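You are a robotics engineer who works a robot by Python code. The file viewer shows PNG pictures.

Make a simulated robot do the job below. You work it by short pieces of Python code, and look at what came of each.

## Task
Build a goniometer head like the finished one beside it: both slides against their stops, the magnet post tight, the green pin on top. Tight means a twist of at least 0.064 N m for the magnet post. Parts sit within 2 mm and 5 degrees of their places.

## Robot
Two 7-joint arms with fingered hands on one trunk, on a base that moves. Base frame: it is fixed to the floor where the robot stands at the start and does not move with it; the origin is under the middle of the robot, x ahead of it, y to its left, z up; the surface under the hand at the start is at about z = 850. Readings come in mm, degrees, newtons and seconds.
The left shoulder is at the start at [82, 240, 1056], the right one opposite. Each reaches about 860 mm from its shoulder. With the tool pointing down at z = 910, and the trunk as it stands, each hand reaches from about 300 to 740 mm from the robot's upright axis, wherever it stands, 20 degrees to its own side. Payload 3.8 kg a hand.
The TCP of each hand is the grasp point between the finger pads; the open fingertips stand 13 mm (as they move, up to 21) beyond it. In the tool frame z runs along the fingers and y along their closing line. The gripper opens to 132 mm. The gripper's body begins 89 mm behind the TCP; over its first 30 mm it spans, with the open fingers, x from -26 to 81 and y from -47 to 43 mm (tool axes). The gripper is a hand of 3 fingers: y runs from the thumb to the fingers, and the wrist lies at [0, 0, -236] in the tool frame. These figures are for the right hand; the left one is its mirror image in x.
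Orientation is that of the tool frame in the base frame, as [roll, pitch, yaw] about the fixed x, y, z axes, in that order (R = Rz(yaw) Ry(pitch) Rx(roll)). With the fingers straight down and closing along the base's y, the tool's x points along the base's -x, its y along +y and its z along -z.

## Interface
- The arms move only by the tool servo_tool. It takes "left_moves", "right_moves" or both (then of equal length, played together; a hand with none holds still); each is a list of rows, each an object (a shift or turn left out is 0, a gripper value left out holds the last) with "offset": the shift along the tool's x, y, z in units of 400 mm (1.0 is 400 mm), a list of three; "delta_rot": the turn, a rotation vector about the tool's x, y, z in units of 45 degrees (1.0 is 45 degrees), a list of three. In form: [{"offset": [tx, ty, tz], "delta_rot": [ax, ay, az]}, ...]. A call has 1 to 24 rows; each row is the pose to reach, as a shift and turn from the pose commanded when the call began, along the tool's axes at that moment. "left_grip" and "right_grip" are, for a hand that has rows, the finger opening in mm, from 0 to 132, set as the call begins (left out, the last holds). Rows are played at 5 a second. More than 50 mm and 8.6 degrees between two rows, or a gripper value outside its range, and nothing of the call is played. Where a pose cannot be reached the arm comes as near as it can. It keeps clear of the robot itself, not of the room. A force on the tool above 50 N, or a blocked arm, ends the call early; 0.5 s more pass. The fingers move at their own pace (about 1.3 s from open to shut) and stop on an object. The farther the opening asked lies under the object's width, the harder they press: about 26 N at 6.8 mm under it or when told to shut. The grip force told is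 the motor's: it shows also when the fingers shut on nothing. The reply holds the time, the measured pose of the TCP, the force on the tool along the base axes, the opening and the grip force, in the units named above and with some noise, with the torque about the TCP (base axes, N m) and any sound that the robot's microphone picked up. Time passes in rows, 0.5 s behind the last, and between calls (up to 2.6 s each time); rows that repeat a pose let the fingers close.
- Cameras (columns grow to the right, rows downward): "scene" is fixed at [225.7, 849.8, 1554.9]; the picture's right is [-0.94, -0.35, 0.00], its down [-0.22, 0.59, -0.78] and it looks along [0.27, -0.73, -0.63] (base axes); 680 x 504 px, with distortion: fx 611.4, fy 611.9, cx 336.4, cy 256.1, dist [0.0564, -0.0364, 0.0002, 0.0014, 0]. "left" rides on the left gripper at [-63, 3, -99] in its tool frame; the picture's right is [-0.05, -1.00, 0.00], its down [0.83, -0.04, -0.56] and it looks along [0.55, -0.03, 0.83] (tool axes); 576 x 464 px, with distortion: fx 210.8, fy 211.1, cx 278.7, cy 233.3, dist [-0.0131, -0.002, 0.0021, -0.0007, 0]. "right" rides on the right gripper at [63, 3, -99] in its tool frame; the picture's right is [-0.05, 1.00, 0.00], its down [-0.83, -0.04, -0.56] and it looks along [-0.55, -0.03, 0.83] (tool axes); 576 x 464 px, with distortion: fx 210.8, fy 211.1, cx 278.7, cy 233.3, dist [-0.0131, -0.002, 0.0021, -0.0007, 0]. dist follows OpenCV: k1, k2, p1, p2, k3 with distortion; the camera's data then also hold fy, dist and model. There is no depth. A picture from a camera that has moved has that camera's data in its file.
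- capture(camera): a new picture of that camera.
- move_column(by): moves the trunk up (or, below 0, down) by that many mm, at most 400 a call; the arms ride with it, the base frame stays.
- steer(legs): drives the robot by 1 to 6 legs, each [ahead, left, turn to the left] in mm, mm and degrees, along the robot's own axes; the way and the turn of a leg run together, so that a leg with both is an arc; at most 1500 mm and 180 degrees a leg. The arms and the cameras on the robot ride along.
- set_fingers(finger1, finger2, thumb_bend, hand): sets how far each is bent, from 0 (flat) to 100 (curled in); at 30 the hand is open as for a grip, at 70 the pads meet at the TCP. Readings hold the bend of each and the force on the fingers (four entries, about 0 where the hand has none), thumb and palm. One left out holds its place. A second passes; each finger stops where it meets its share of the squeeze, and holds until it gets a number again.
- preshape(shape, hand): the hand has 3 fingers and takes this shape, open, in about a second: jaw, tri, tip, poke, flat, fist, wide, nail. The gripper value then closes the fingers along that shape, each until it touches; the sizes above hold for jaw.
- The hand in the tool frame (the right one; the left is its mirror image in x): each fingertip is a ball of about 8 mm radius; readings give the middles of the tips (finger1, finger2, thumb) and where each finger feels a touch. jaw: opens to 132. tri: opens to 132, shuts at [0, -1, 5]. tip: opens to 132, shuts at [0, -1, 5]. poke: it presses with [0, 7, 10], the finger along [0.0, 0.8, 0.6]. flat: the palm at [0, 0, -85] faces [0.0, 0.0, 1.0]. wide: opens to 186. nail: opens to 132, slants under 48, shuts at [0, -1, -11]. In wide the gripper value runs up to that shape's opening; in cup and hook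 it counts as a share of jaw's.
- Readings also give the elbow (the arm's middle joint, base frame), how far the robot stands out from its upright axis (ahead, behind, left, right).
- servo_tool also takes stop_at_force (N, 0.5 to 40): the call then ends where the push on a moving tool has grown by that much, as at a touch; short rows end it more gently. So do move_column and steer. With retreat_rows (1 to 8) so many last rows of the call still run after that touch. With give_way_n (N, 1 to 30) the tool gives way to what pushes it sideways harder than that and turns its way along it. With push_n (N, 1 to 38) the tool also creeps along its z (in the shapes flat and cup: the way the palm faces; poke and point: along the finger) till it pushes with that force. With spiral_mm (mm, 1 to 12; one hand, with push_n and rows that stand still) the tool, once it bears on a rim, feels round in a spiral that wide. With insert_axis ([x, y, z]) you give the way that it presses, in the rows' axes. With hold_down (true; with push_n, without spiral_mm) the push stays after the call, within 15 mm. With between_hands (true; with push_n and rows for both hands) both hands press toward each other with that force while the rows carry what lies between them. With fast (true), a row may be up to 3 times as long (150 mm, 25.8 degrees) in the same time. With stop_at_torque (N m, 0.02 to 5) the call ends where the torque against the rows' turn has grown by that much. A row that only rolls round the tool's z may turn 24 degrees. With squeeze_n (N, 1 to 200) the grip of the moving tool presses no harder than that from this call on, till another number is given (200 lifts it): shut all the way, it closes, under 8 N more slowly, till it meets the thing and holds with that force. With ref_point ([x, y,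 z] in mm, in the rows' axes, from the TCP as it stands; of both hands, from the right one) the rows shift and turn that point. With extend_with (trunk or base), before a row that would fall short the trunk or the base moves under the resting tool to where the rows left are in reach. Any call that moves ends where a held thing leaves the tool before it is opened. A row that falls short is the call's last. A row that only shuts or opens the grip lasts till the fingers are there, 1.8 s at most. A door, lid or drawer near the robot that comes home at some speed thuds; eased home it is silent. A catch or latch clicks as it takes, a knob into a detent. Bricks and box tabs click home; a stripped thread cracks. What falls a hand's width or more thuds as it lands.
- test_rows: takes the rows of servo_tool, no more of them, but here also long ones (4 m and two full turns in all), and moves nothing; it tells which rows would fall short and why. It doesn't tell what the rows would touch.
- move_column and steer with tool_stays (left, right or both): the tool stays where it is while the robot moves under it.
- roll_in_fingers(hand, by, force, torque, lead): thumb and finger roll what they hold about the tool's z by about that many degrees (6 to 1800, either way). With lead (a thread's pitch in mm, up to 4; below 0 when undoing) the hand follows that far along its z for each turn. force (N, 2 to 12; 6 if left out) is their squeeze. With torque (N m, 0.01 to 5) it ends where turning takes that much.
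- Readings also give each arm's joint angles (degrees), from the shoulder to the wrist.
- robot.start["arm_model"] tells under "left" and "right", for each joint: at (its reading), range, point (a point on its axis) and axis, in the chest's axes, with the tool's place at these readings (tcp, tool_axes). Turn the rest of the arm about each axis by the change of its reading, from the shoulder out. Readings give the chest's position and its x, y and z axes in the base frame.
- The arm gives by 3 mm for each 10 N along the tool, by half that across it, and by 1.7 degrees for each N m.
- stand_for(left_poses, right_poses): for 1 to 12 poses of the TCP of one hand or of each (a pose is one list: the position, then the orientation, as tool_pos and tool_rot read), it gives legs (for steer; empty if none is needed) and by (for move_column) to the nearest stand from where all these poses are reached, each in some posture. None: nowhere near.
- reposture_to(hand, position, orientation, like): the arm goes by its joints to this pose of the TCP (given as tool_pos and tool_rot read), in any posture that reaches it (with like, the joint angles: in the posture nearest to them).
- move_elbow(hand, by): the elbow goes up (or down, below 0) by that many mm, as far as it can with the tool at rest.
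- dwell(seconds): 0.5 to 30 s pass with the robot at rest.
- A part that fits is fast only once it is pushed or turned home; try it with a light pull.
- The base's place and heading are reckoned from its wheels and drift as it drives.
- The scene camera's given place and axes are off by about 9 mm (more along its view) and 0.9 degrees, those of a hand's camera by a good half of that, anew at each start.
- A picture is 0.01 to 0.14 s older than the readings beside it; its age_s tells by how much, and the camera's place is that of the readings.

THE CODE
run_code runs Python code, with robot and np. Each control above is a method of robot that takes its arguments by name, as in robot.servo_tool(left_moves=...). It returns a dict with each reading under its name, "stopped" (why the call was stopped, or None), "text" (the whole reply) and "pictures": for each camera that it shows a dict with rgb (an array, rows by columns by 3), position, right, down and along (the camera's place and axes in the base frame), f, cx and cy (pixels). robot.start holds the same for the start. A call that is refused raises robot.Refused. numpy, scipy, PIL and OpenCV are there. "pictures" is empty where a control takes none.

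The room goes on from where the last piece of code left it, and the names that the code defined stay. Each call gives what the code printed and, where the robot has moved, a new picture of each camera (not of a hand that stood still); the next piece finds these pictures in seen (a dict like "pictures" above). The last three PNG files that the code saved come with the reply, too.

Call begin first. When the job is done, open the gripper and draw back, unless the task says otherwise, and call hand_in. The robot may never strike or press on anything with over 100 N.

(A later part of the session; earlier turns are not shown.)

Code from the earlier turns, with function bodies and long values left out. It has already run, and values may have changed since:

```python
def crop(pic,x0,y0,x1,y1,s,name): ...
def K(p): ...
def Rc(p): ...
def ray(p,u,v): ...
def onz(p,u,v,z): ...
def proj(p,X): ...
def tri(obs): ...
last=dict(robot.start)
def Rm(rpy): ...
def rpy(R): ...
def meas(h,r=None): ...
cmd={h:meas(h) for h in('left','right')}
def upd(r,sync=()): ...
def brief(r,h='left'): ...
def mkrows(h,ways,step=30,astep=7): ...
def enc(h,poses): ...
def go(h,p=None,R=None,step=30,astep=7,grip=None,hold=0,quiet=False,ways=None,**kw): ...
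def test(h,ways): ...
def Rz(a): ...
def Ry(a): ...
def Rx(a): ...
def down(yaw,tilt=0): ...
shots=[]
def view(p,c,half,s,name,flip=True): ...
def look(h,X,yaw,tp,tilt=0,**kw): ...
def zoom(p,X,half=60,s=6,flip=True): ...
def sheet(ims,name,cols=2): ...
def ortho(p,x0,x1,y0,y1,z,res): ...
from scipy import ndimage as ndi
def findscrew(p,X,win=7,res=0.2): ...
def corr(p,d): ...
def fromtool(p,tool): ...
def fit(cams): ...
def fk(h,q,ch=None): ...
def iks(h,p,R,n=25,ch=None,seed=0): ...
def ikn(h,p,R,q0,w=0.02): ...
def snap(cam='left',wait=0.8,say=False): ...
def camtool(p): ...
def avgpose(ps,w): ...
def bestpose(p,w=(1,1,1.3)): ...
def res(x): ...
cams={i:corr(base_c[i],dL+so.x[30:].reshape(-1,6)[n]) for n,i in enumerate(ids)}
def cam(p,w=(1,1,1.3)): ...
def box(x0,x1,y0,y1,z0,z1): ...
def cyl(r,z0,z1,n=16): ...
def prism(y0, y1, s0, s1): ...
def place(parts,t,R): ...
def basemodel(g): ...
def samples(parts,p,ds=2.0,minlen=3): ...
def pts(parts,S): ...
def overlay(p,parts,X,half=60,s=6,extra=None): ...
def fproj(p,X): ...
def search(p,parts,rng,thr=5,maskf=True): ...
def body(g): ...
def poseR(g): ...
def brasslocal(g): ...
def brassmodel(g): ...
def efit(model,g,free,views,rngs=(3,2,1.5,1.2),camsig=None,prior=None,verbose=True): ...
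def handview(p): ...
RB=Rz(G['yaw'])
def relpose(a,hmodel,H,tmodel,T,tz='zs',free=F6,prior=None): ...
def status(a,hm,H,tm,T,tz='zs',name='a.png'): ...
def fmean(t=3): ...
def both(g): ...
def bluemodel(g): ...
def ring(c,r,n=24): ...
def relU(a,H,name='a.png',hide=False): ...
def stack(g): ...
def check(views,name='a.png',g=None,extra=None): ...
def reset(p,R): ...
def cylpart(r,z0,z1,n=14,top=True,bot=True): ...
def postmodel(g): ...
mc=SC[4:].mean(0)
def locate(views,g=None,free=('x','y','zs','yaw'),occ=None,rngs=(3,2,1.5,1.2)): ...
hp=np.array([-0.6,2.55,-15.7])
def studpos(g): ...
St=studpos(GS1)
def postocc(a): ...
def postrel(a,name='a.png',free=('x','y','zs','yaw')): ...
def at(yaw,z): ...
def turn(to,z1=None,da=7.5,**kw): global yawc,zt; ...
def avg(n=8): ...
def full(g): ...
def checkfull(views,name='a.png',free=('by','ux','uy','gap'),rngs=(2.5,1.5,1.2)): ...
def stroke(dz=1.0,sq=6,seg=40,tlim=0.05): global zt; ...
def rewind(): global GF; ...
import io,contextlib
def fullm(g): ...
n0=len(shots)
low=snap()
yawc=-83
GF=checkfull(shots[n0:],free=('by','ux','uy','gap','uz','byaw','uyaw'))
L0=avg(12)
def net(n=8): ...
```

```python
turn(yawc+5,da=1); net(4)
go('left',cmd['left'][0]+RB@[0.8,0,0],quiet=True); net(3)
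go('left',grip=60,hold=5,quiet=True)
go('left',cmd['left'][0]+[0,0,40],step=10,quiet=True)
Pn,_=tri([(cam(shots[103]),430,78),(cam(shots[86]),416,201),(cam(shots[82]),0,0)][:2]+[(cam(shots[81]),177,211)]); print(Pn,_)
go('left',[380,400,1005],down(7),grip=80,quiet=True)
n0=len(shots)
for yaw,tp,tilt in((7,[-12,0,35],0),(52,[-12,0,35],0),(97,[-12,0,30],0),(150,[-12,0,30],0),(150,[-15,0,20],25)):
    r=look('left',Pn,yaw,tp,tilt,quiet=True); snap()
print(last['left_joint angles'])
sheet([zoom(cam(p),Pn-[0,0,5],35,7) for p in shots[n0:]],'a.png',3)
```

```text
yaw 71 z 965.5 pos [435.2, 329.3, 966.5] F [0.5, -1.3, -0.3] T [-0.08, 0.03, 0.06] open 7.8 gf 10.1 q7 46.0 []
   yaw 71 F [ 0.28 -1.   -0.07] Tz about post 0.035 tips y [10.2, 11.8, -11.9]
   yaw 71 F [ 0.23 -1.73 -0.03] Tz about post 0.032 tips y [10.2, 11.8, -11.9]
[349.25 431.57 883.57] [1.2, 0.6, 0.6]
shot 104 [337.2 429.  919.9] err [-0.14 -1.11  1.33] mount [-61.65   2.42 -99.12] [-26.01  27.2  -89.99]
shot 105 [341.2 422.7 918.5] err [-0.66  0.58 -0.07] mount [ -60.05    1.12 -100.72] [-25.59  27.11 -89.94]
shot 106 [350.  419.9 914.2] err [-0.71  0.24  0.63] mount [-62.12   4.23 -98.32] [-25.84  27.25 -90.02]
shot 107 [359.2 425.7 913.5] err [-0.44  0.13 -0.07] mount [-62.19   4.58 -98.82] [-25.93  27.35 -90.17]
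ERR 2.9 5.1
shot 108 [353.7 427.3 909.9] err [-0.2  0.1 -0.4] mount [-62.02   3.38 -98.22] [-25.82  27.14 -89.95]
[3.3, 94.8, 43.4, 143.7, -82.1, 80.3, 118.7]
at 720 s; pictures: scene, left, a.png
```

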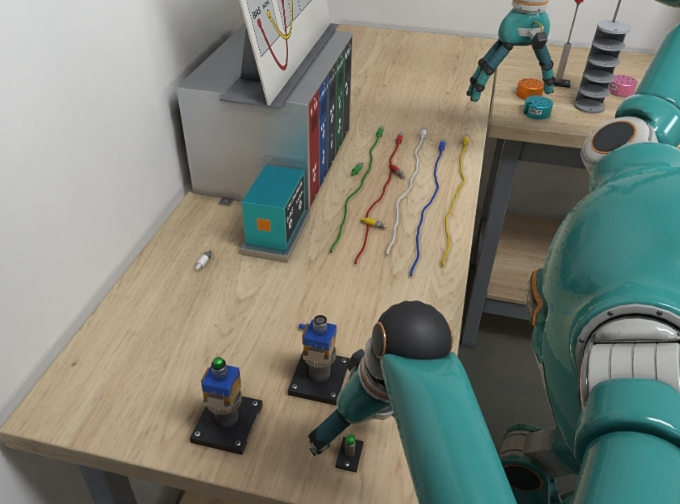

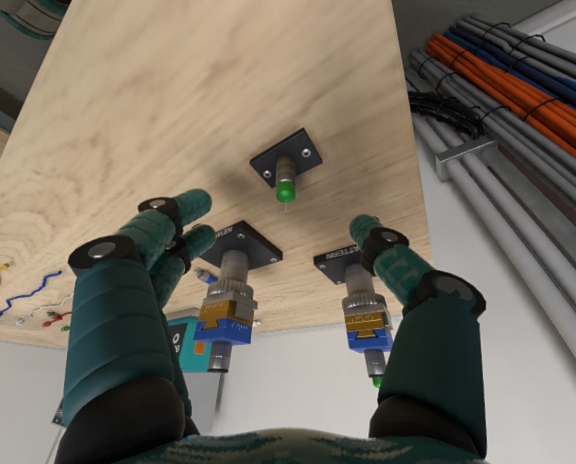

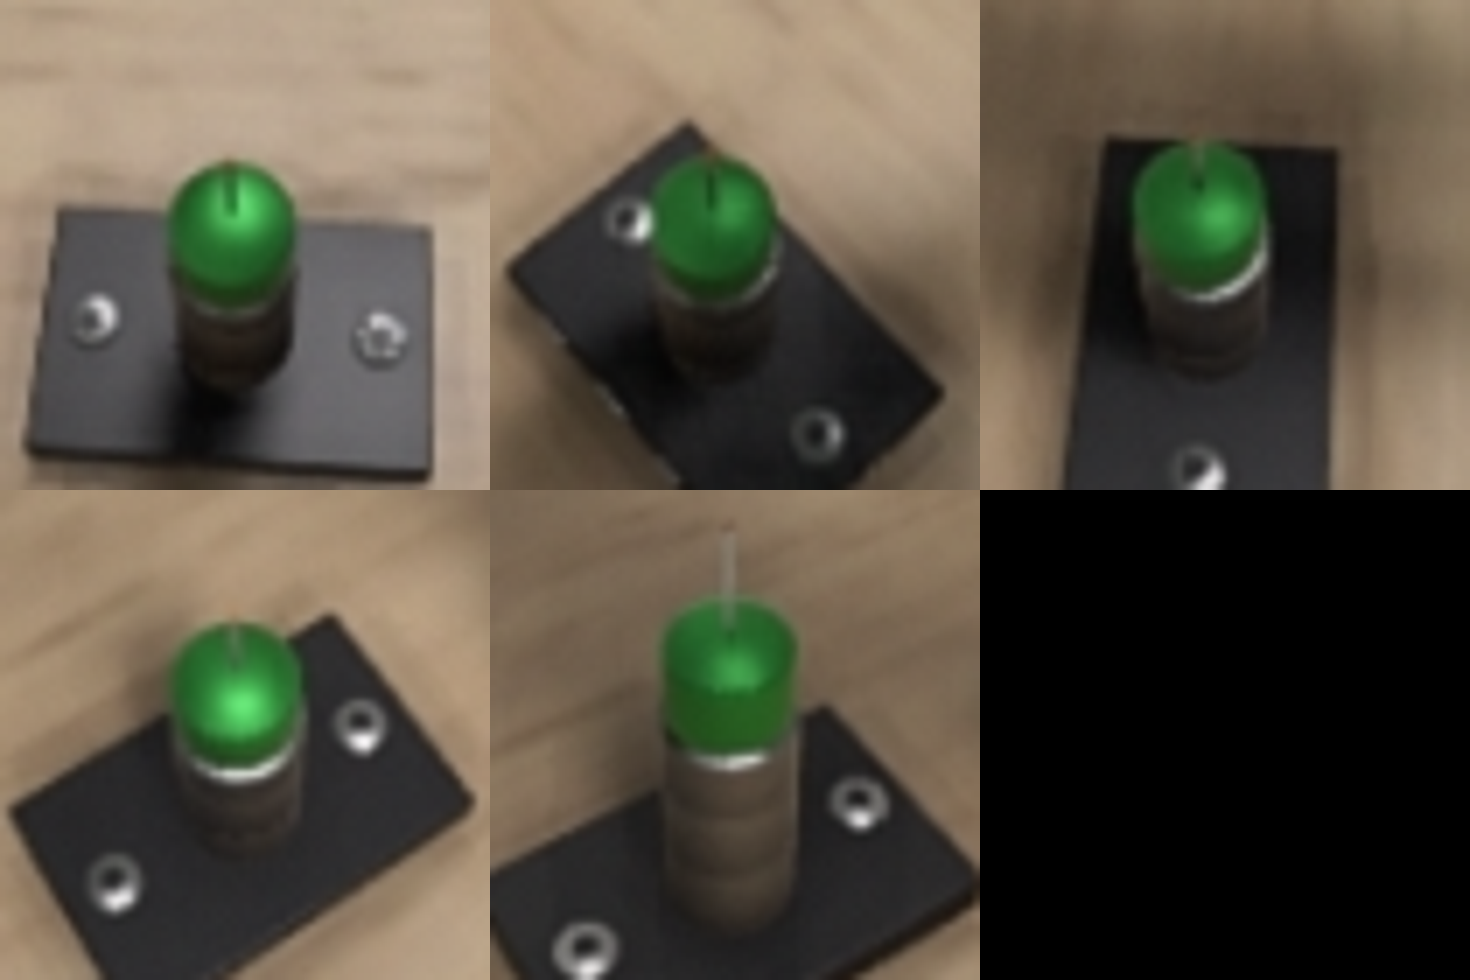

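```python
go('left',[349,431,935],down(140),quiet=True); brief(last)
go('left',[349,431,935],down(7),quiet=True); brief(last)
reset([349,431,940],down(7))
R=down(-20,40); test('left',[(Pn-R@np.array([-25,0,0.]),R)])
R=down(70,40); test('left',[(Pn-R@np.array([-25,0,0.]),R)])
R=down(97,40); test('left',[(Pn-R@np.array([-25,0,0.]),R)])
def green(p,X,half=14):
    c=proj(p,X)[0].round().astype(int); im=p['rgb'][c[1]-half*2:c[1]+half*2,c[0]-half*2:c[0]+half*2].astype(float)
    m=(im[...,1]-np.maximum(im[...,0],im[...,2]))/(im[...,1]+10)>0.25
    lab,n=ndi.label(m); k=np.argmax(np.bincount(lab.ravel())[1:])+1; m=ndi.binary_fill_holes(lab==k); v,u=np.nonzero(m)
    return u.mean()+c[0]-half*2,v.mean()+c[1]-half*2,m.sum()
ob=[(cam(p),)+green(cam(p),Pn)[:2] for p in shots[104:109]]; Pn,e=tri(ob); print(Pn,e)
def pinrings(c,zb): return np.vstack([ring([c[0],c[1],zb+z],r,14) for z,r in((0,5.8),(8,5.8))]+[[[c[0],c[1],zb+11],[c[0],c[1],zb+23]]])
sheet([overlay(cam(p),None,Pn,24,10,extra=pinrings(Pn,Pn[2]-5.5)) for p in shots[104:109]],'a.png',3)
```

```text
t 721.4 stop None pos [349.4, 431.8, 935.0] rot [179.9, 0.2, -39.8] F [-0.1, -0.8, 0.6] T [0.04, 0.03, 0.03] open 78.3 gf 0.1 q [4.1, 118.3, 38.5, 130.5, -63.1, 82.5, 104.7]
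   > left joints allow a turn about the tool's z of: [270.0, -80.0]
t 725.5 stop None pos [348.9, 431.0, 934.4] rot [-179.9, 0.0, -173.1] F [0.8, -0.1, 0.3] T [-0.04, -0.03, 0.0] open 78.3 gf 0.1 q [2.3, 117.8, 40.3, 130.6, -63.6, 82.7, -28.3]
   > left joints allow a turn about the tool's z of: [140.0, -200.0]
t 726.3 stop None pos [348.8, 430.7, 938.6] rot [-179.9, 0.0, -173.0] F [0.6, -0.4, -0.3] T [-0.01, 0.02, 0.02] open 78.3 gf 0.0 q [2.9, 117.9, 40.7, 130.2, -62.9, 83.5, -28.3]
every row is in reach
left fingertips at the last pose, as now bent (base frame): [[353.0, 481.0, 888.0], [336.0, 487.0, 903.0], [312.0, 393.0, 897.0]]
every row is in reach
left fingertips at the last pose, as now bent (base frame): [[300.0, 436.0, 888.0], [293.0, 418.0, 903.0], [388.0, 394.0, 897.0]]
every row is in reach
left fingertips at the last pose, as now bent (base frame): [[303.0, 413.0, 888.0], [305.0, 394.0, 903.0], [401.0, 416.0, 897.0]]
[350.83 430.99 883.83] [0.2, 0.1, 0.3, 0.2, 0.1]
at 726 s; pictures: scene, left, a.png
```

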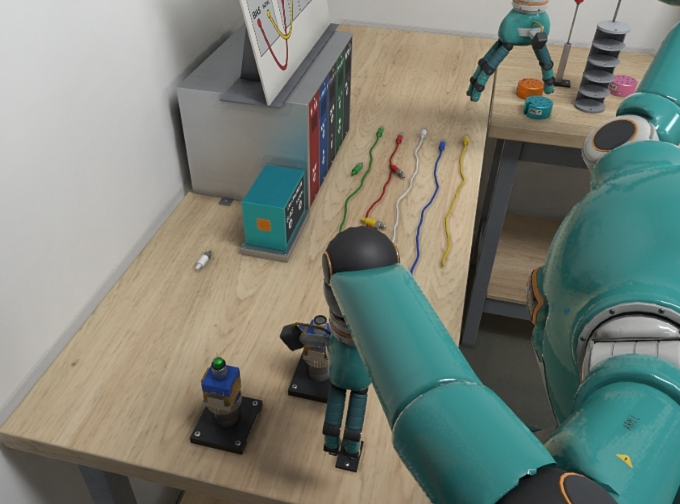

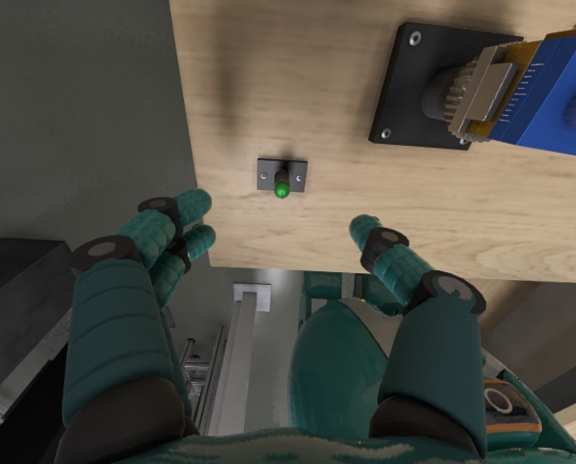

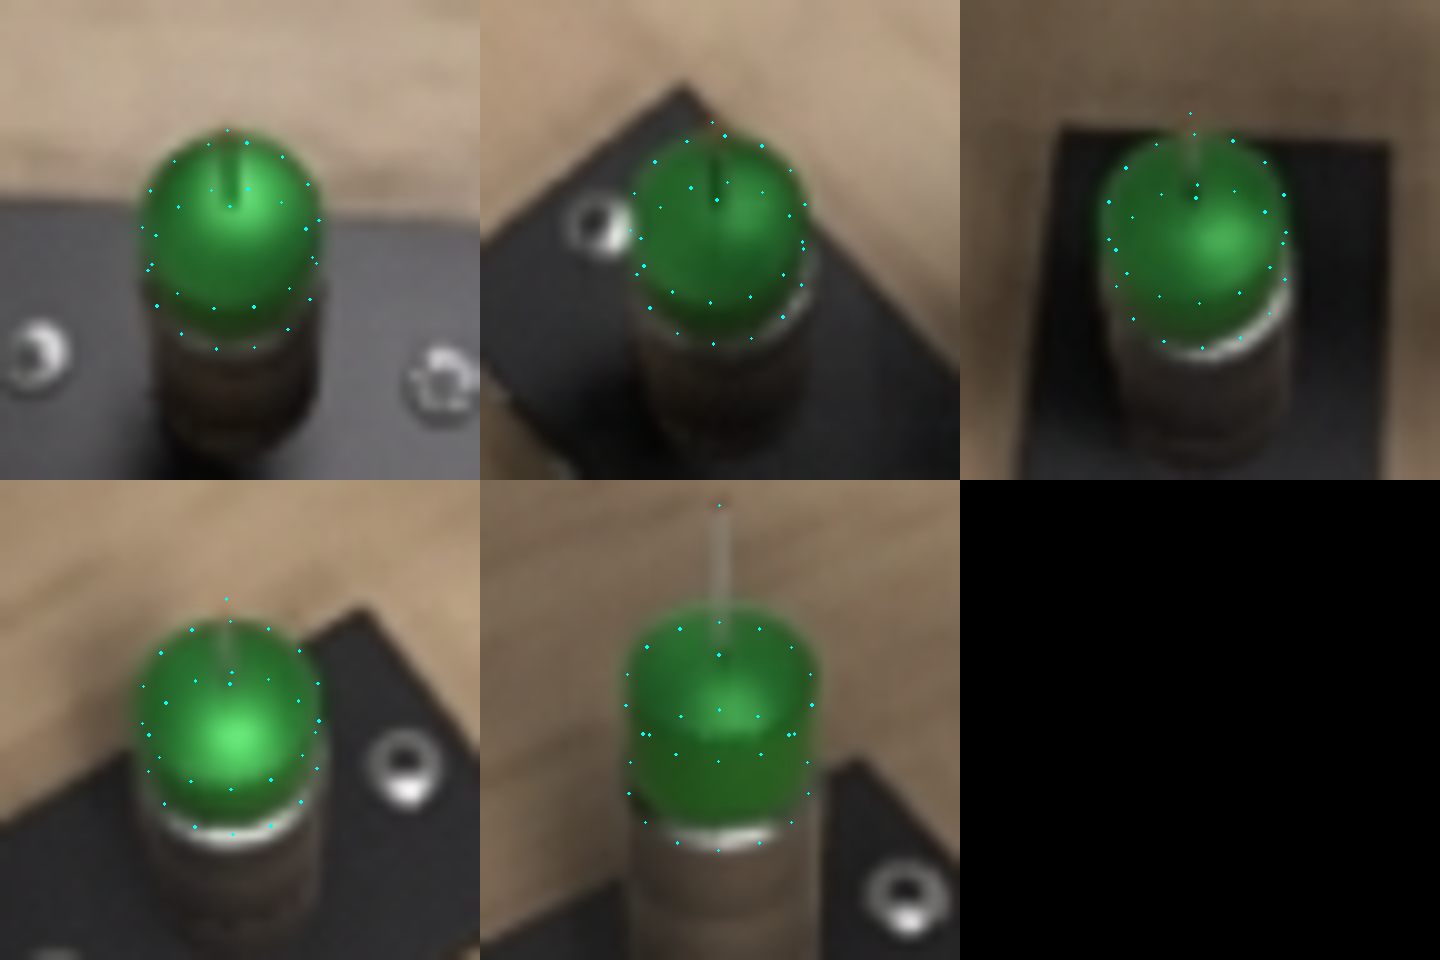

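```python
go('left',[349,431,935],down(97),quiet=True)
look('left',Pn,97,[-30,0,-5],tilt=48,quiet=False); lowp=snap()
zs_=np.arange(878,903,2.0)
ex=np.vstack([[Pn[0]+s*7.5*np.cos(np.radians(7)),Pn[1]+s*7.5*np.sin(np.radians(7)),z] for z in zs_ for s in(-1,1)]+[ring([Pn[0],Pn[1],880],6,14),ring([Pn[0],Pn[1],887.5],6,14)])
sheet([overlay(cam(lowp),None,Pn+[0,0,4],36,12,extra=ex),overlay(cam(lowp),None,Pn+[0,0,4],36,12)],'a.png')
go('left',[349,431,945],down(97),quiet=True)
r=upd(robot.preshape(shape='nail',hand='left')); print(r['left_fingertips'],r['left_opening']); ims=[]
for gr in(40,24,12,4):
    r=go('left',grip=gr,hold=4,quiet=True); print(gr,r['left_fingertips'],r['left_opening'])
    ims.append(zoom(cam(snap(wait=0)),cmd['left'][0]-[0,0,0],80,4))
sheet(ims,'b.png',2)
```

```text
t 731.1 stop None pos [353.7, 407.0, 902.1] rot [179.9, -48.3, -83.0] F [1.0, -0.2, 0.6] T [0.01, -0.01, -0.02] open 78.3 gf 0.1 q [4.0, 76.8, 32.9, 125.7, -56.9, 74.4, 36.1]
   > left joints allow a turn about the tool's z of: [220.0, -150.0]
shot 109 [353.8 407.3 902.2] err [ 0.07 -0.08 -0.58] mount [-61.19   3.67 -98.58] [-25.75  27.37 -90.04]
[[-11.7, 73.7, 4.9], [11.8, 72.5, 4.8], [-0.3, -74.8, 5.1]] 131.2
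40 [[-11.8, 28.2, -11.2], [12.0, 28.8, -11.5], [-0.2, -28.8, -12.3]] 40.4
shot 110 [348.7 431.6 944.6] err [-0.3  0.6 -0.4] mount [ -60.51    2.41 -100.21] [-25.99  27.34 -89.83]
24 [[-11.5, 19.6, -11.4], [11.7, 20.5, -11.1], [0.1, -21.2, -12.4]] 23.1
shot 111 [348.7 431.7 944.6] err [-0.3  0.7 -0.4] mount [ -60.41    2.43 -100.21] [-26.    27.33 -89.83]
12 [[-11.5, 14.9, -10.5], [11.6, 14.2, -11.0], [0.0, -15.4, -11.9]] 11.5
shot 112 [348.7 431.7 944.6] err [-0.3  0.7 -0.4] mount [ -60.41    2.43 -100.21] [-26.    27.33 -89.83]
4 [[-11.6, 10.1, -10.8], [12.2, 10.1, -11.1], [0.1, -10.3, -11.6]] 4.0
shot 113 [348.7 431.7 944.6] err [-0.3  0.7 -0.4] mount [ -60.41    2.43 -100.21] [-26.    27.33 -89.83]
at 743 s; pictures: scene, left, a.png, b.png
```

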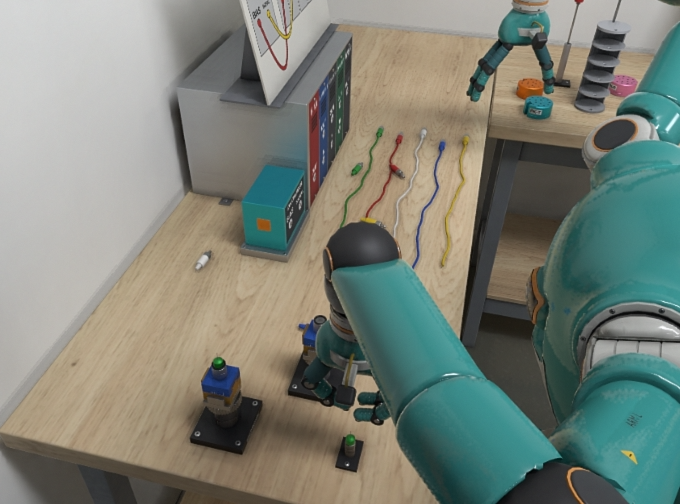

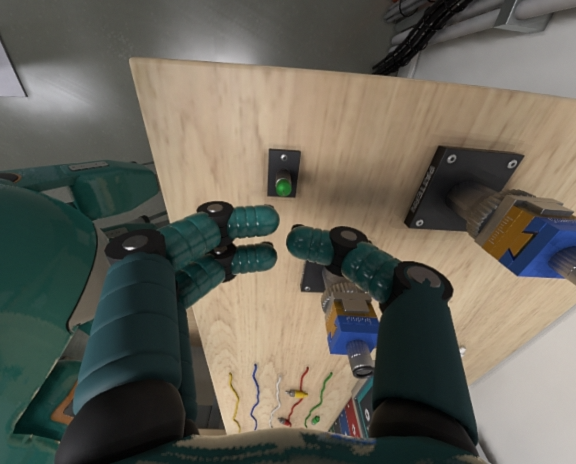

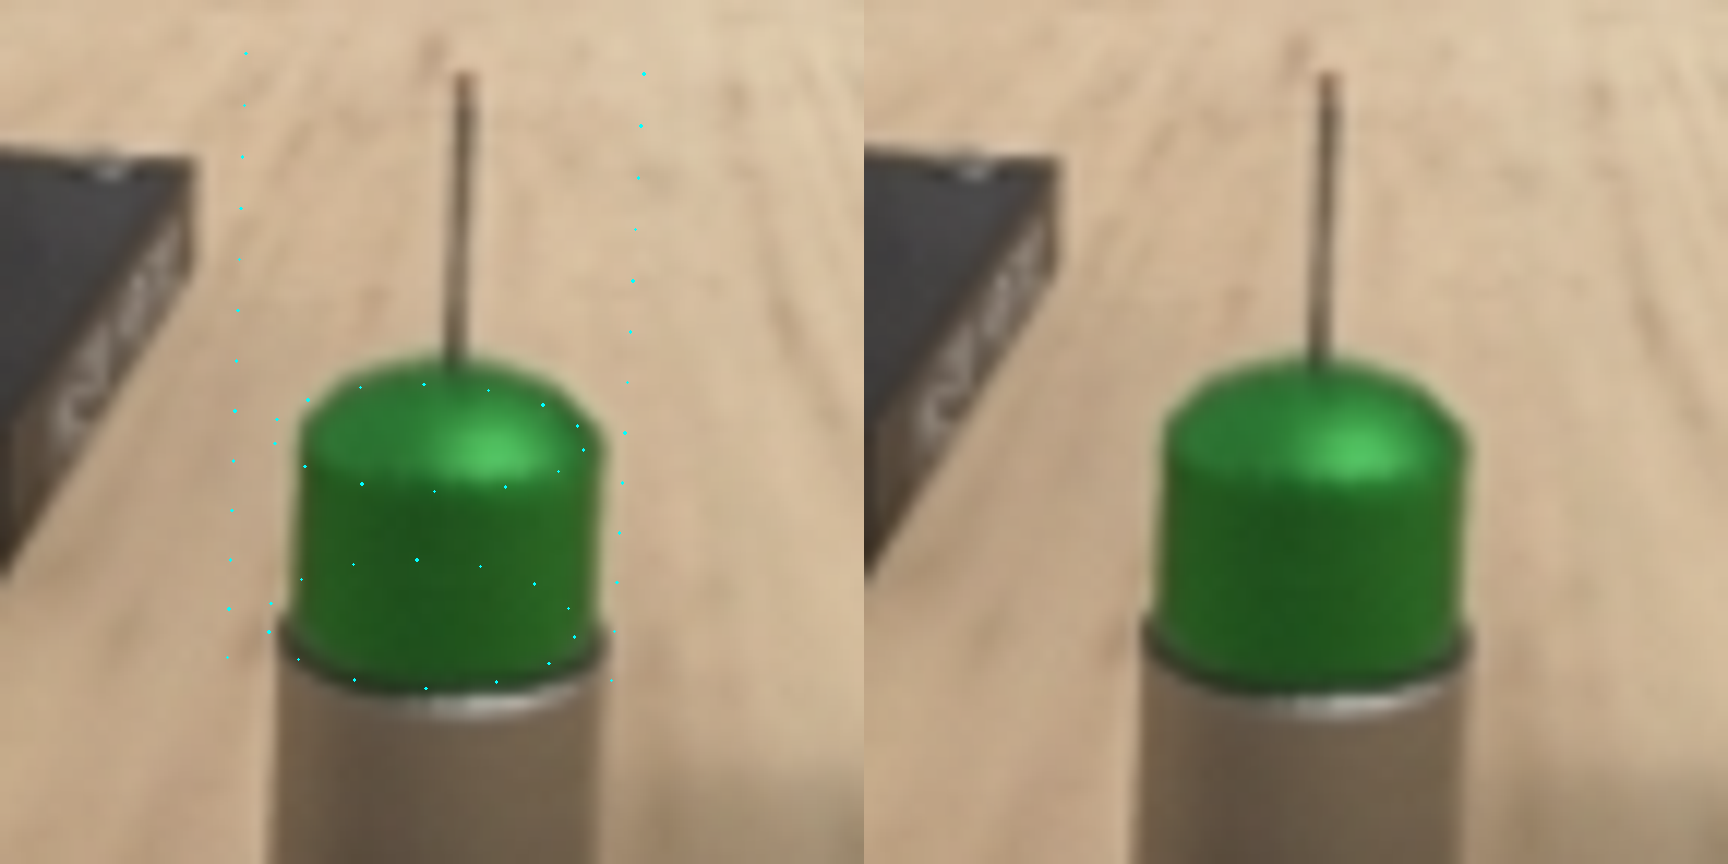

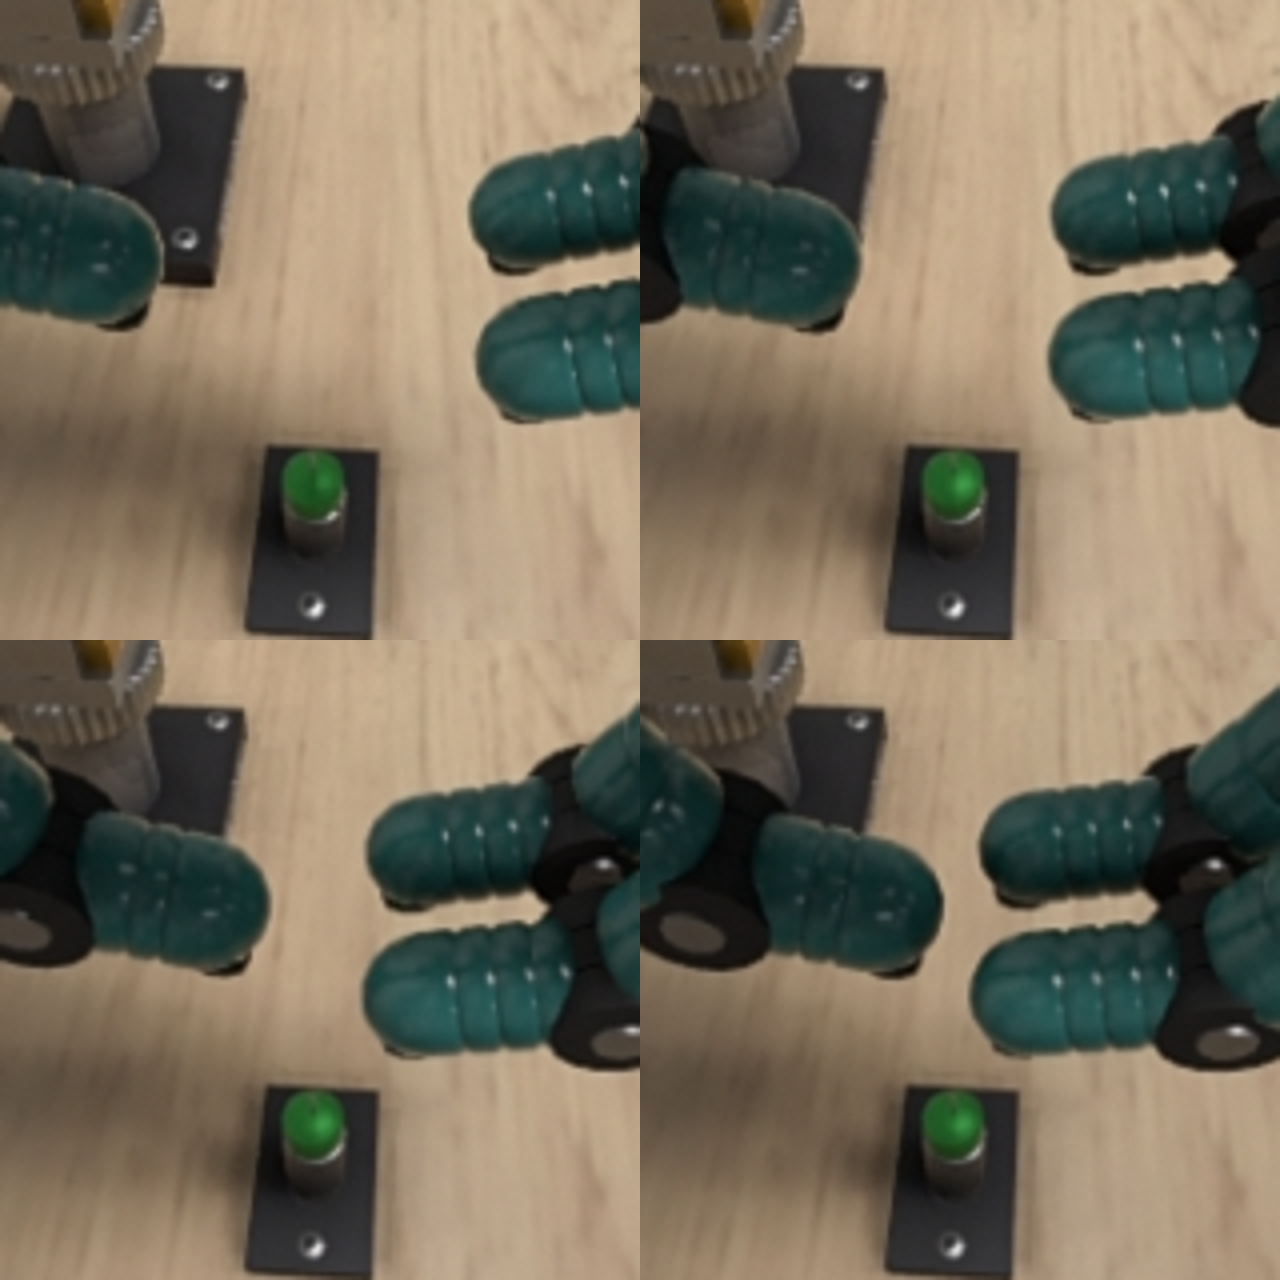

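```python
upd(robot.preshape(shape='tip',hand='left'))
hq=np.array([-0.7,3.4,0]); yawp=97
pg=np.array([Pn[0],Pn[1],891.3])-Rz(yawp)@hq
go('left',[pg[0],pg[1],925],down(yawp),grip=26,hold=5,quiet=True)
go('left',pg+[0,0,12],step=5,quiet=True,stop_at_force=3)
def pinhand(a,dz):
    v=handview(a); u,w,n=green(v,[hq[0],hq[1],dz],half=12); X=onz(v,u,w,dz); print('pin in hand',X,'px',round(u,2),round(w,2),n); return X
a=snap(); X=pinhand(a,Pn[2]-bestpose(a)[0][2])
pg[:2]+=0.7*(Rz(yawp)@(X-hq))[:2]
go('left',pg,step=3,stop_at_force=3); b=snap(); X=pinhand(b,Pn[2]-bestpose(b)[0][2]); print(last['left_fingertips'])
sheet([overlay(handview(x),None,[0,3,-7],50,8) for x in(a,b)],'a.png')
```

```text
shot 114 [354.4 431.2 903.8] err [ 0.28 -0.9   0.5 ] mount [-62.54   4.06 -99.12] [-25.85  27.44 -90.11]
pin in hand [ -0.5    3.39 -19.75] px 276.03 213.08 302
t 749.3 stop None pos [353.6, 432.8, 891.6] rot [180.0, -0.1, -82.9] F [0.0, -1.0, -1.0] T [0.01, -0.01, 0.02] open 27.3 gf 0.1 q [0.6, 120.8, 32.3, 132.3, -68.4, 73.1, 61.8]
   > left joints allow a turn about the tool's z of: [230.0, -120.0]
shot 115 [353.6 432.8 891.6] err [-0.51  0.56  0.3 ] mount [-60.78   2.87 -99.41] [-25.78  27.24 -90.09]
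pin in hand [-0.36  3.59 -7.66] px 275.46 222.7 355
[[-11.7, 20.6, 4.6], [12.0, 21.2, 4.9], [0.0, -22.2, 4.3]]
at 750 s; pictures: scene, left, a.png
```

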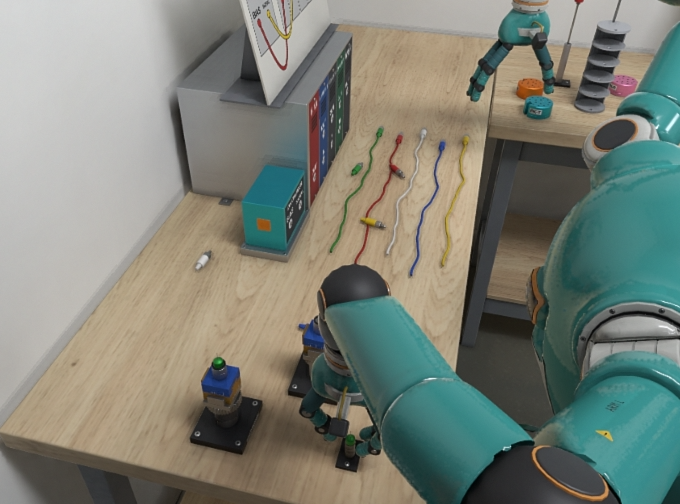

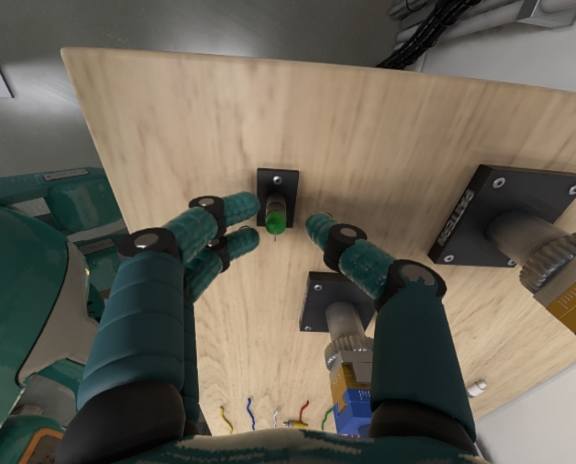

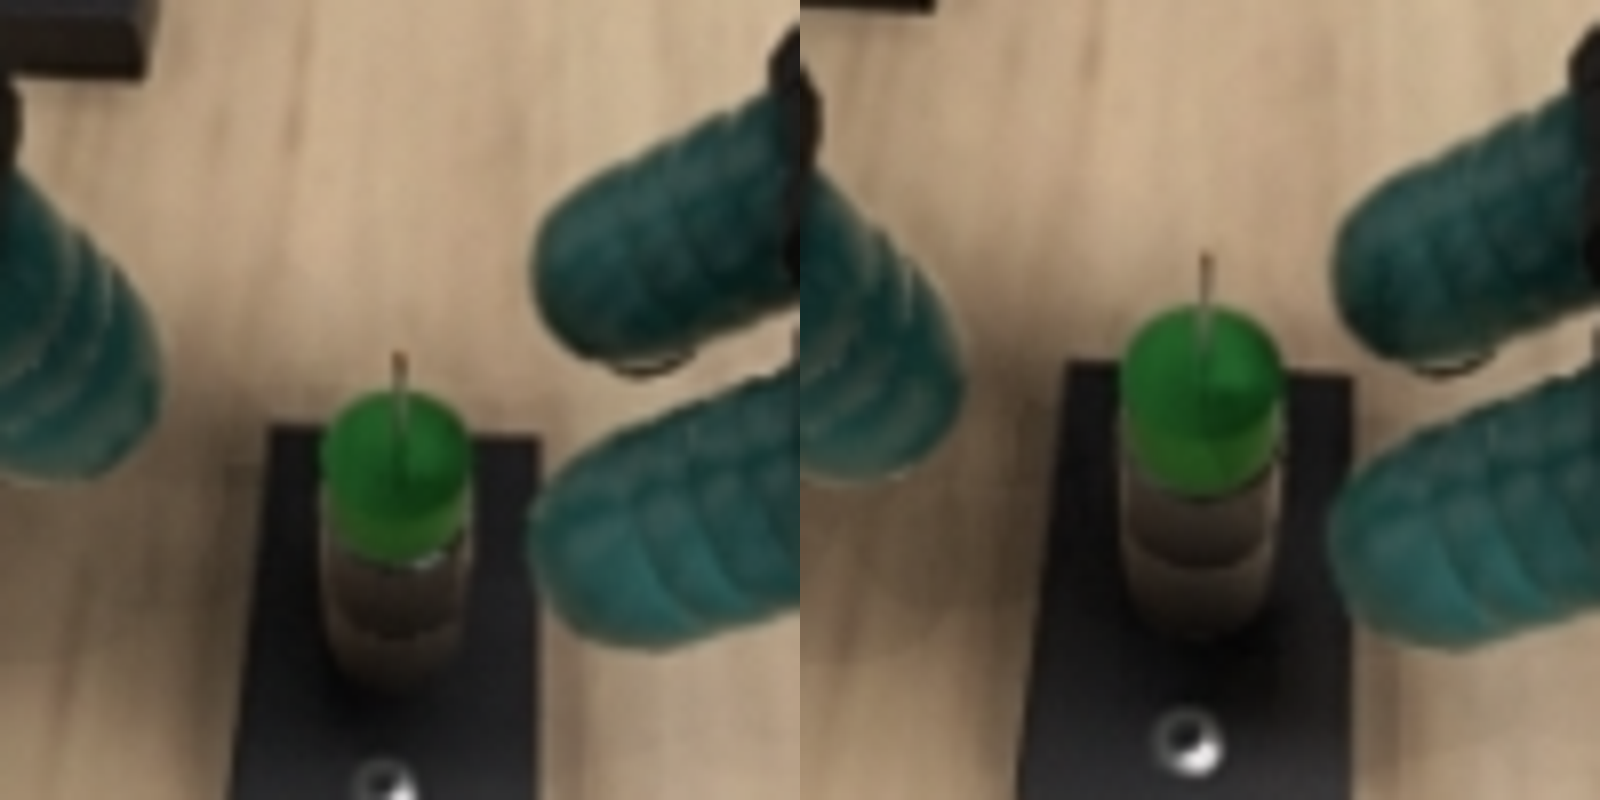

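```python
ims=[]
for gr in(12,6):
    r=go('left',grip=gr,hold=6,squeeze_n=2.5,quiet=True); print(gr,r['left_opening'],r['left_fingertips'],r['left_finger forces'],r['left_finger_force'])
    a=snap(wait=0.5); pinhand(a,-7.66); ims.append(overlay(handview(a),None,[0,3,-7],45,8))
sheet(ims,'a.png')
```

```text
12 12.1 [[-12.5, 14.3, 5.3], [12.4, 14.6, 4.9], [-0.3, -15.6, 3.3]] [0.1, 0.1, 0.0, 0.0, 0.0, 0.0] 0.1
shot 116 [353.6 432.8 891.6] err [-0.51  0.56  0.3 ] mount [-60.78   2.87 -99.41] [-25.78  27.24 -90.09]
pin in hand [-0.17  3.9  -7.66] px 274.95 222.4 376
6 6.8 [[-11.8, 11.1, 6.2], [11.8, 12.1, 4.9], [0.7, -12.2, 4.1]] [0.1, 0.3, 0.0, 0.0, 0.0, 0.0] 0.1
shot 117 [353.6 432.8 891.6] err [-0.51  0.56  0.3 ] mount [-60.78   2.87 -99.51] [-25.79  27.24 -90.09]
pin in hand [-1.09  3.65 -7.66] px 275.29 223.74 355
at 756 s; pictures: scene, left, a.png
```

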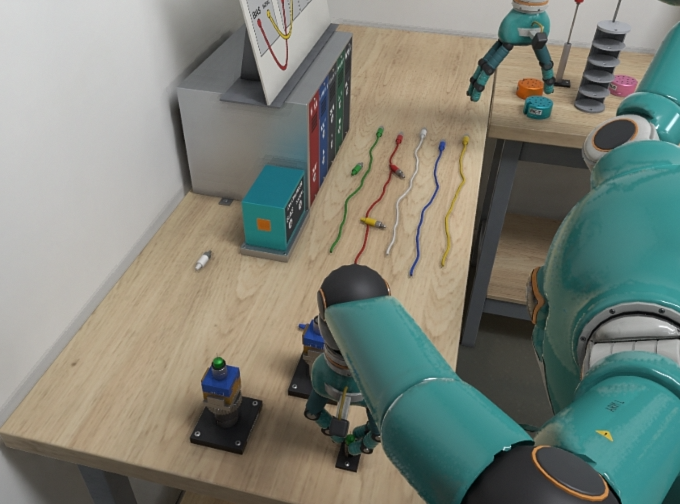

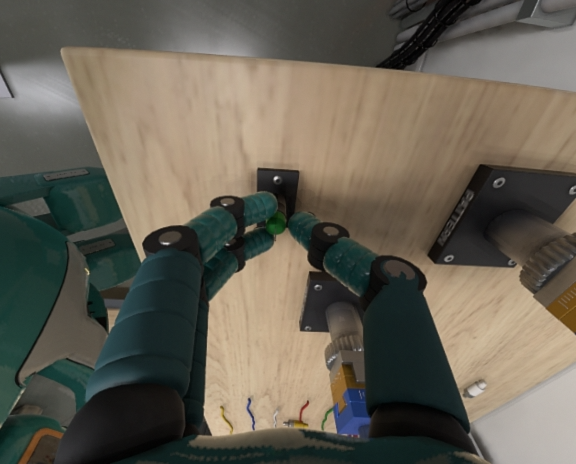

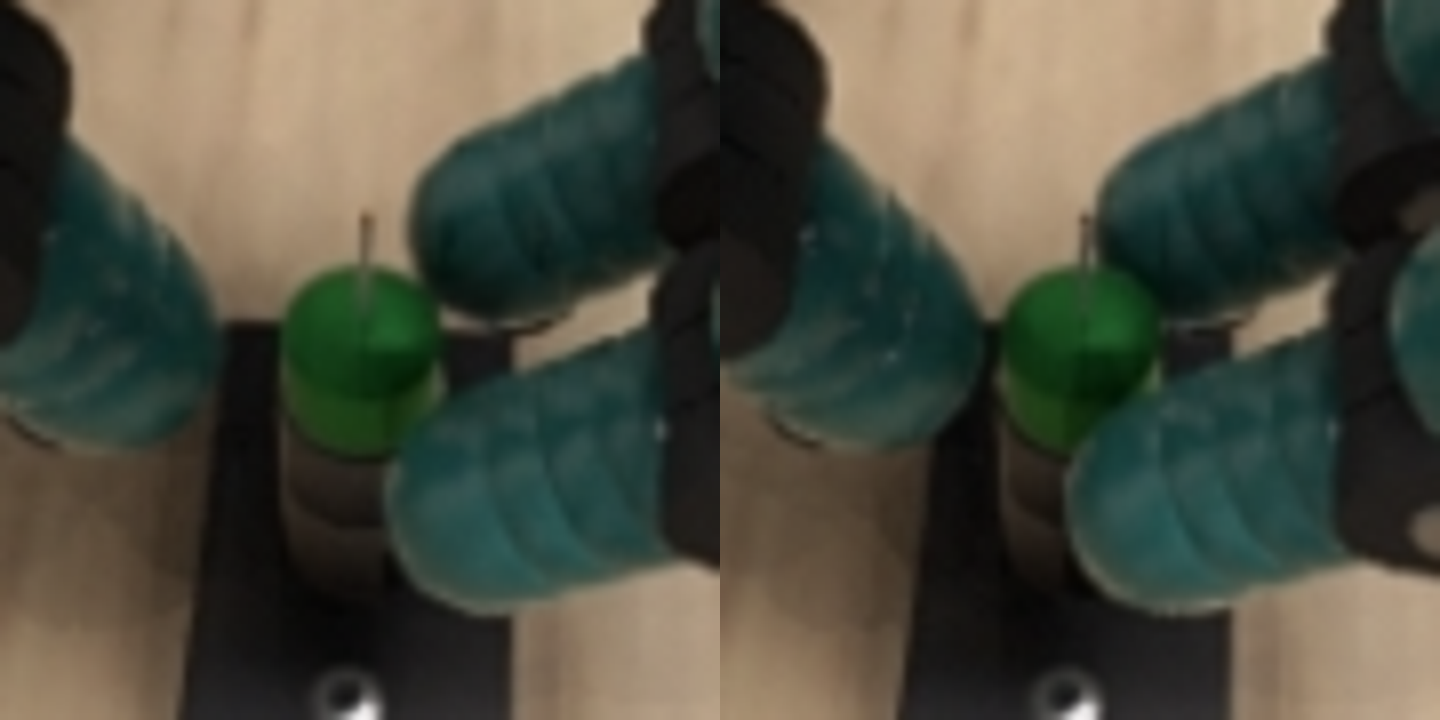

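```python
r=go('left',grip=0,hold=8,squeeze_n=2.5); print(r['left_opening'],r['left_fingertips'],r['left_finger forces'],r['left_finger_force'])
a=snap(wait=1.0); print(last['left_fingertips'],last['left_finger forces'],last['left_bend']); overlay(handview(a),None,[0,3,-7],45,8).save('a.png')
```

```text
t 757.9 stop None pos [353.6, 432.8, 891.6] rot [180.0, -0.2, -82.9] F [0.7, 0.3, 0.4] T [0.0, 0.02, -0.02] open 0.2 gf 2.3 q [0.6, 120.8, 32.2, 132.3, -68.4, 73.1, 61.8]
   > left joints allow a turn about the tool's z of: [230.0, -120.0]
0.2 [[-12.1, 6.0, 4.7], [12.5, 8.8, 5.3], [-0.2, -10.3, 3.8]] [1.8, 2.4, 0.0, 0.1, 3.1, 0.0] 2.3
shot 118 [353.6 432.8 891.6] err [-0.51  0.56  0.3 ] mount [-60.78   2.87 -99.51] [-25.79  27.24 -90.09]
[[-12.1, 6.0, 4.7], [12.5, 8.8, 5.3], [-0.2, -10.3, 3.8]] [1.7, 2.3, 0.0, 0.1, 3.1, 0.0] [71.0, 69.0, 70.0]
at 759 s; pictures: scene, left, a.png
```

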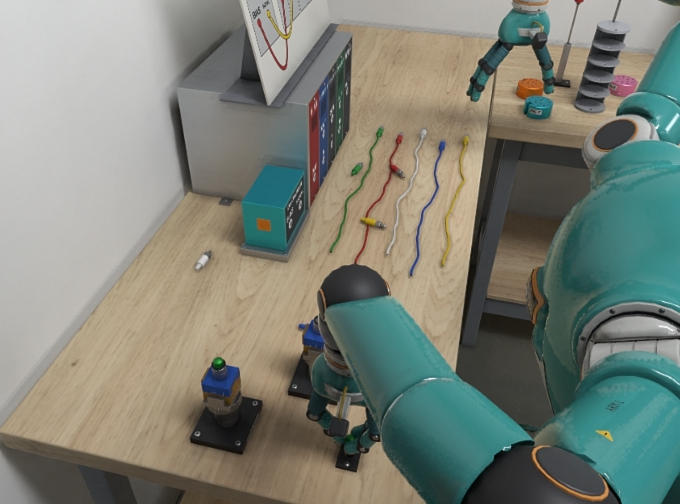

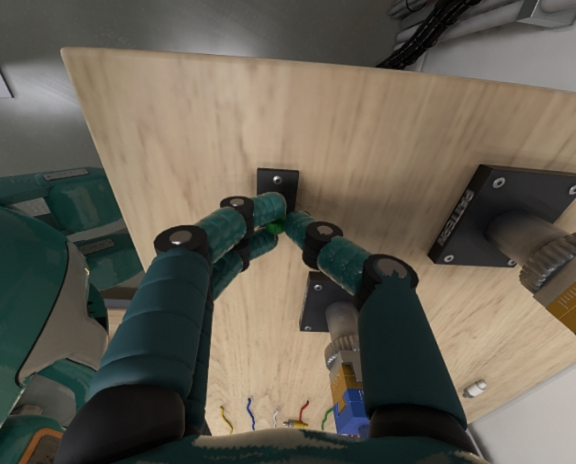

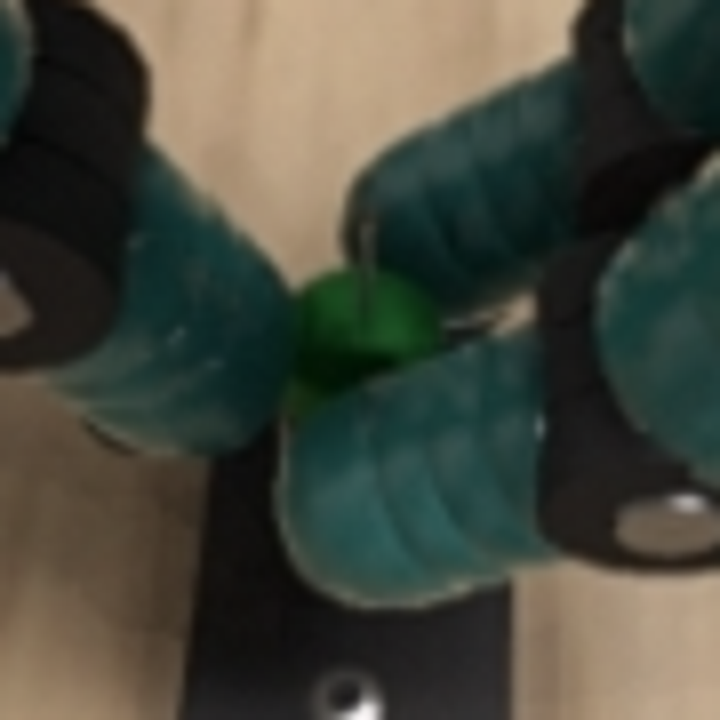

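```python
ims=[overlay(handview(a),None,[0,3,-7],40,6)]; p0=cmd['left'][0].copy()
for dz in(1.5,3.5):
    r=go('left',p0+[0,0,dz],step=0.75,quiet=True); a=snap(wait=1.0)
    print(last['left_wrist_force'],last['left_fingertips'],last['left_finger forces'],last['left_opening'],r['stopped'])
    ims.append(overlay(handview(a),None,[0,3,-7],40,6))
    if last['left_finger forces'][4]<1: break
sheet(ims,'a.png',3)
```

```text
shot 119 [353.7 432.5 892.7] err [-0.41  0.26 -0.1 ] mount [-61.62   4.78 -99.12] [-25.75  27.27 -90.04]
[0.4, 0.8, -0.5] [[-12.1, 6.0, 4.7], [12.5, 8.8, 5.3], [-0.2, -10.3, 3.8]] [1.8, 2.3, 0.0, 0.1, 3.0, 0.0] 0.2 None
shot 120 [353.9 432.1 894.8] err [-0.21 -0.14  0.  ] mount [-61.99   2.92 -98.82] [-25.8   27.19 -90.1 ]
[-0.1, -0.4, 0.4] [[-12.1, 6.0, 4.7], [12.5, 8.8, 5.3], [-0.2, -10.3, 3.8]] [1.9, 2.2, 0.0, 0.0, 3.0, 0.0] 0.2 None
at 762 s; pictures: scene, left, a.png
```

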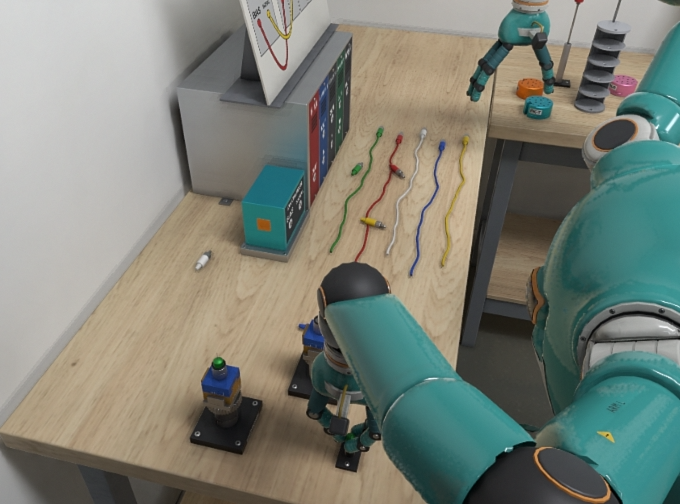

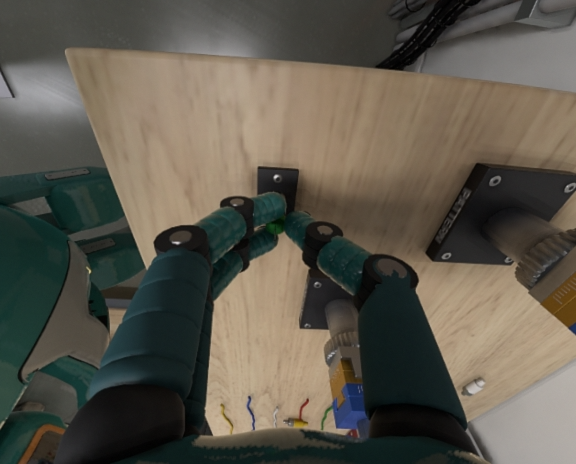

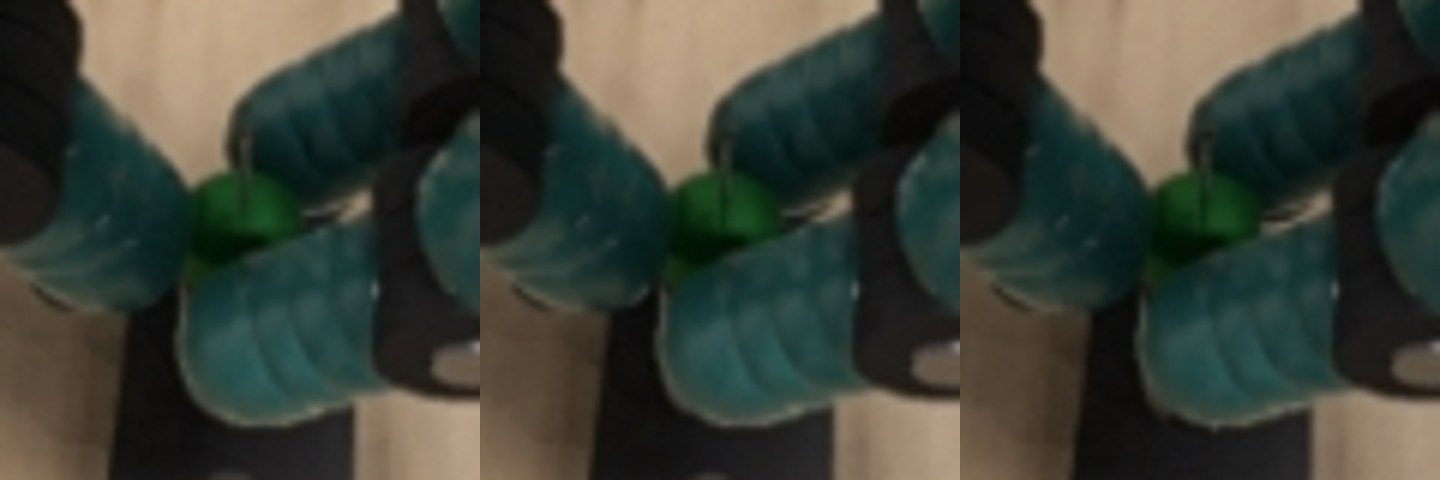

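```python
r=go('left',p0+[0,0,15],step=3,quiet=True); a=snap(wait=2.0); print(last['left_finger forces'],last['left_fingertips'])
hq=np.array([-0.45,3.6,-11.5])
ims=[overlay(handview(a),None,[0,3,-7],40,6)]
if last['left_finger forces'][4]>1.5:
    Pt=np.array([432.9,329.9,970.3])
    ab=Pt-Rz(yawp)@hq
    go('left',ways=[([p0[0],p0[1],1000],None),([ab[0],ab[1]-22,1000],None)],step=10); b=snap(); print(last['left_finger forces'],last['left_fingertips'])
    ims.append(overlay(handview(b),None,[0,3,-7],40,6))
    g,dd=efit(full,GF,['x','y','zs','by','ux','uy'],[cam(b)],rngs=(2.5,1.5,1.2),prior={'zs':(918.7,.4),'by':(-.2,.5),'ux':(0,.5),'uy':(0,.5)})
    overlay(cam(b),full(g),St+[0,0,10],70,6).save('b.png')
sheet(ims,'a.png',2)
```

```text
shot 121 [354.8 431.9 906.3] err [ 0.69 -0.34  0.  ] mount [-61.9    3.74 -98.42] [-25.79  27.22 -90.03]
[2.0, 2.1, 0.1, 0.0, 3.0, 0.0] [[-12.1, 6.0, 4.7], [12.5, 8.8, 5.3], [-0.2, -10.3, 3.8]]
t 771.3 stop None pos [436.6, 308.1, 998.5] rot [180.0, -0.1, -82.9] F [-1.0, 0.1, 0.0] T [0.0, 0.01, -0.01] open 0.2 gf 2.2 q [-17.1, 146.8, 63.2, 104.7, -51.7, 80.8, 62.9]
   > left joints allow a turn about the tool's z of: [240.0, -110.0]
shot 122 [436.6 308.5 998.7] err [ 0.18 -0.29 -1.3 ] mount [ -62.18    2.09 -101.22] [-25.9   27.26 -90.06]
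[2.1, 2.4, 0.0, 0.1, 2.8, 0.0] [[-12.1, 6.0, 4.7], [12.5, 8.8, 5.3], [0.0, -9.3, 4.1]]
x=432.64(0.08) y=329.62(0.07) zs=919.03(0.29) by=-0.02(0.12) ux=-0.43(0.11) uy=-0.31(0.11) n 292 med px 0.19
at 772 s; pictures: scene, left, b.png, a.png
```

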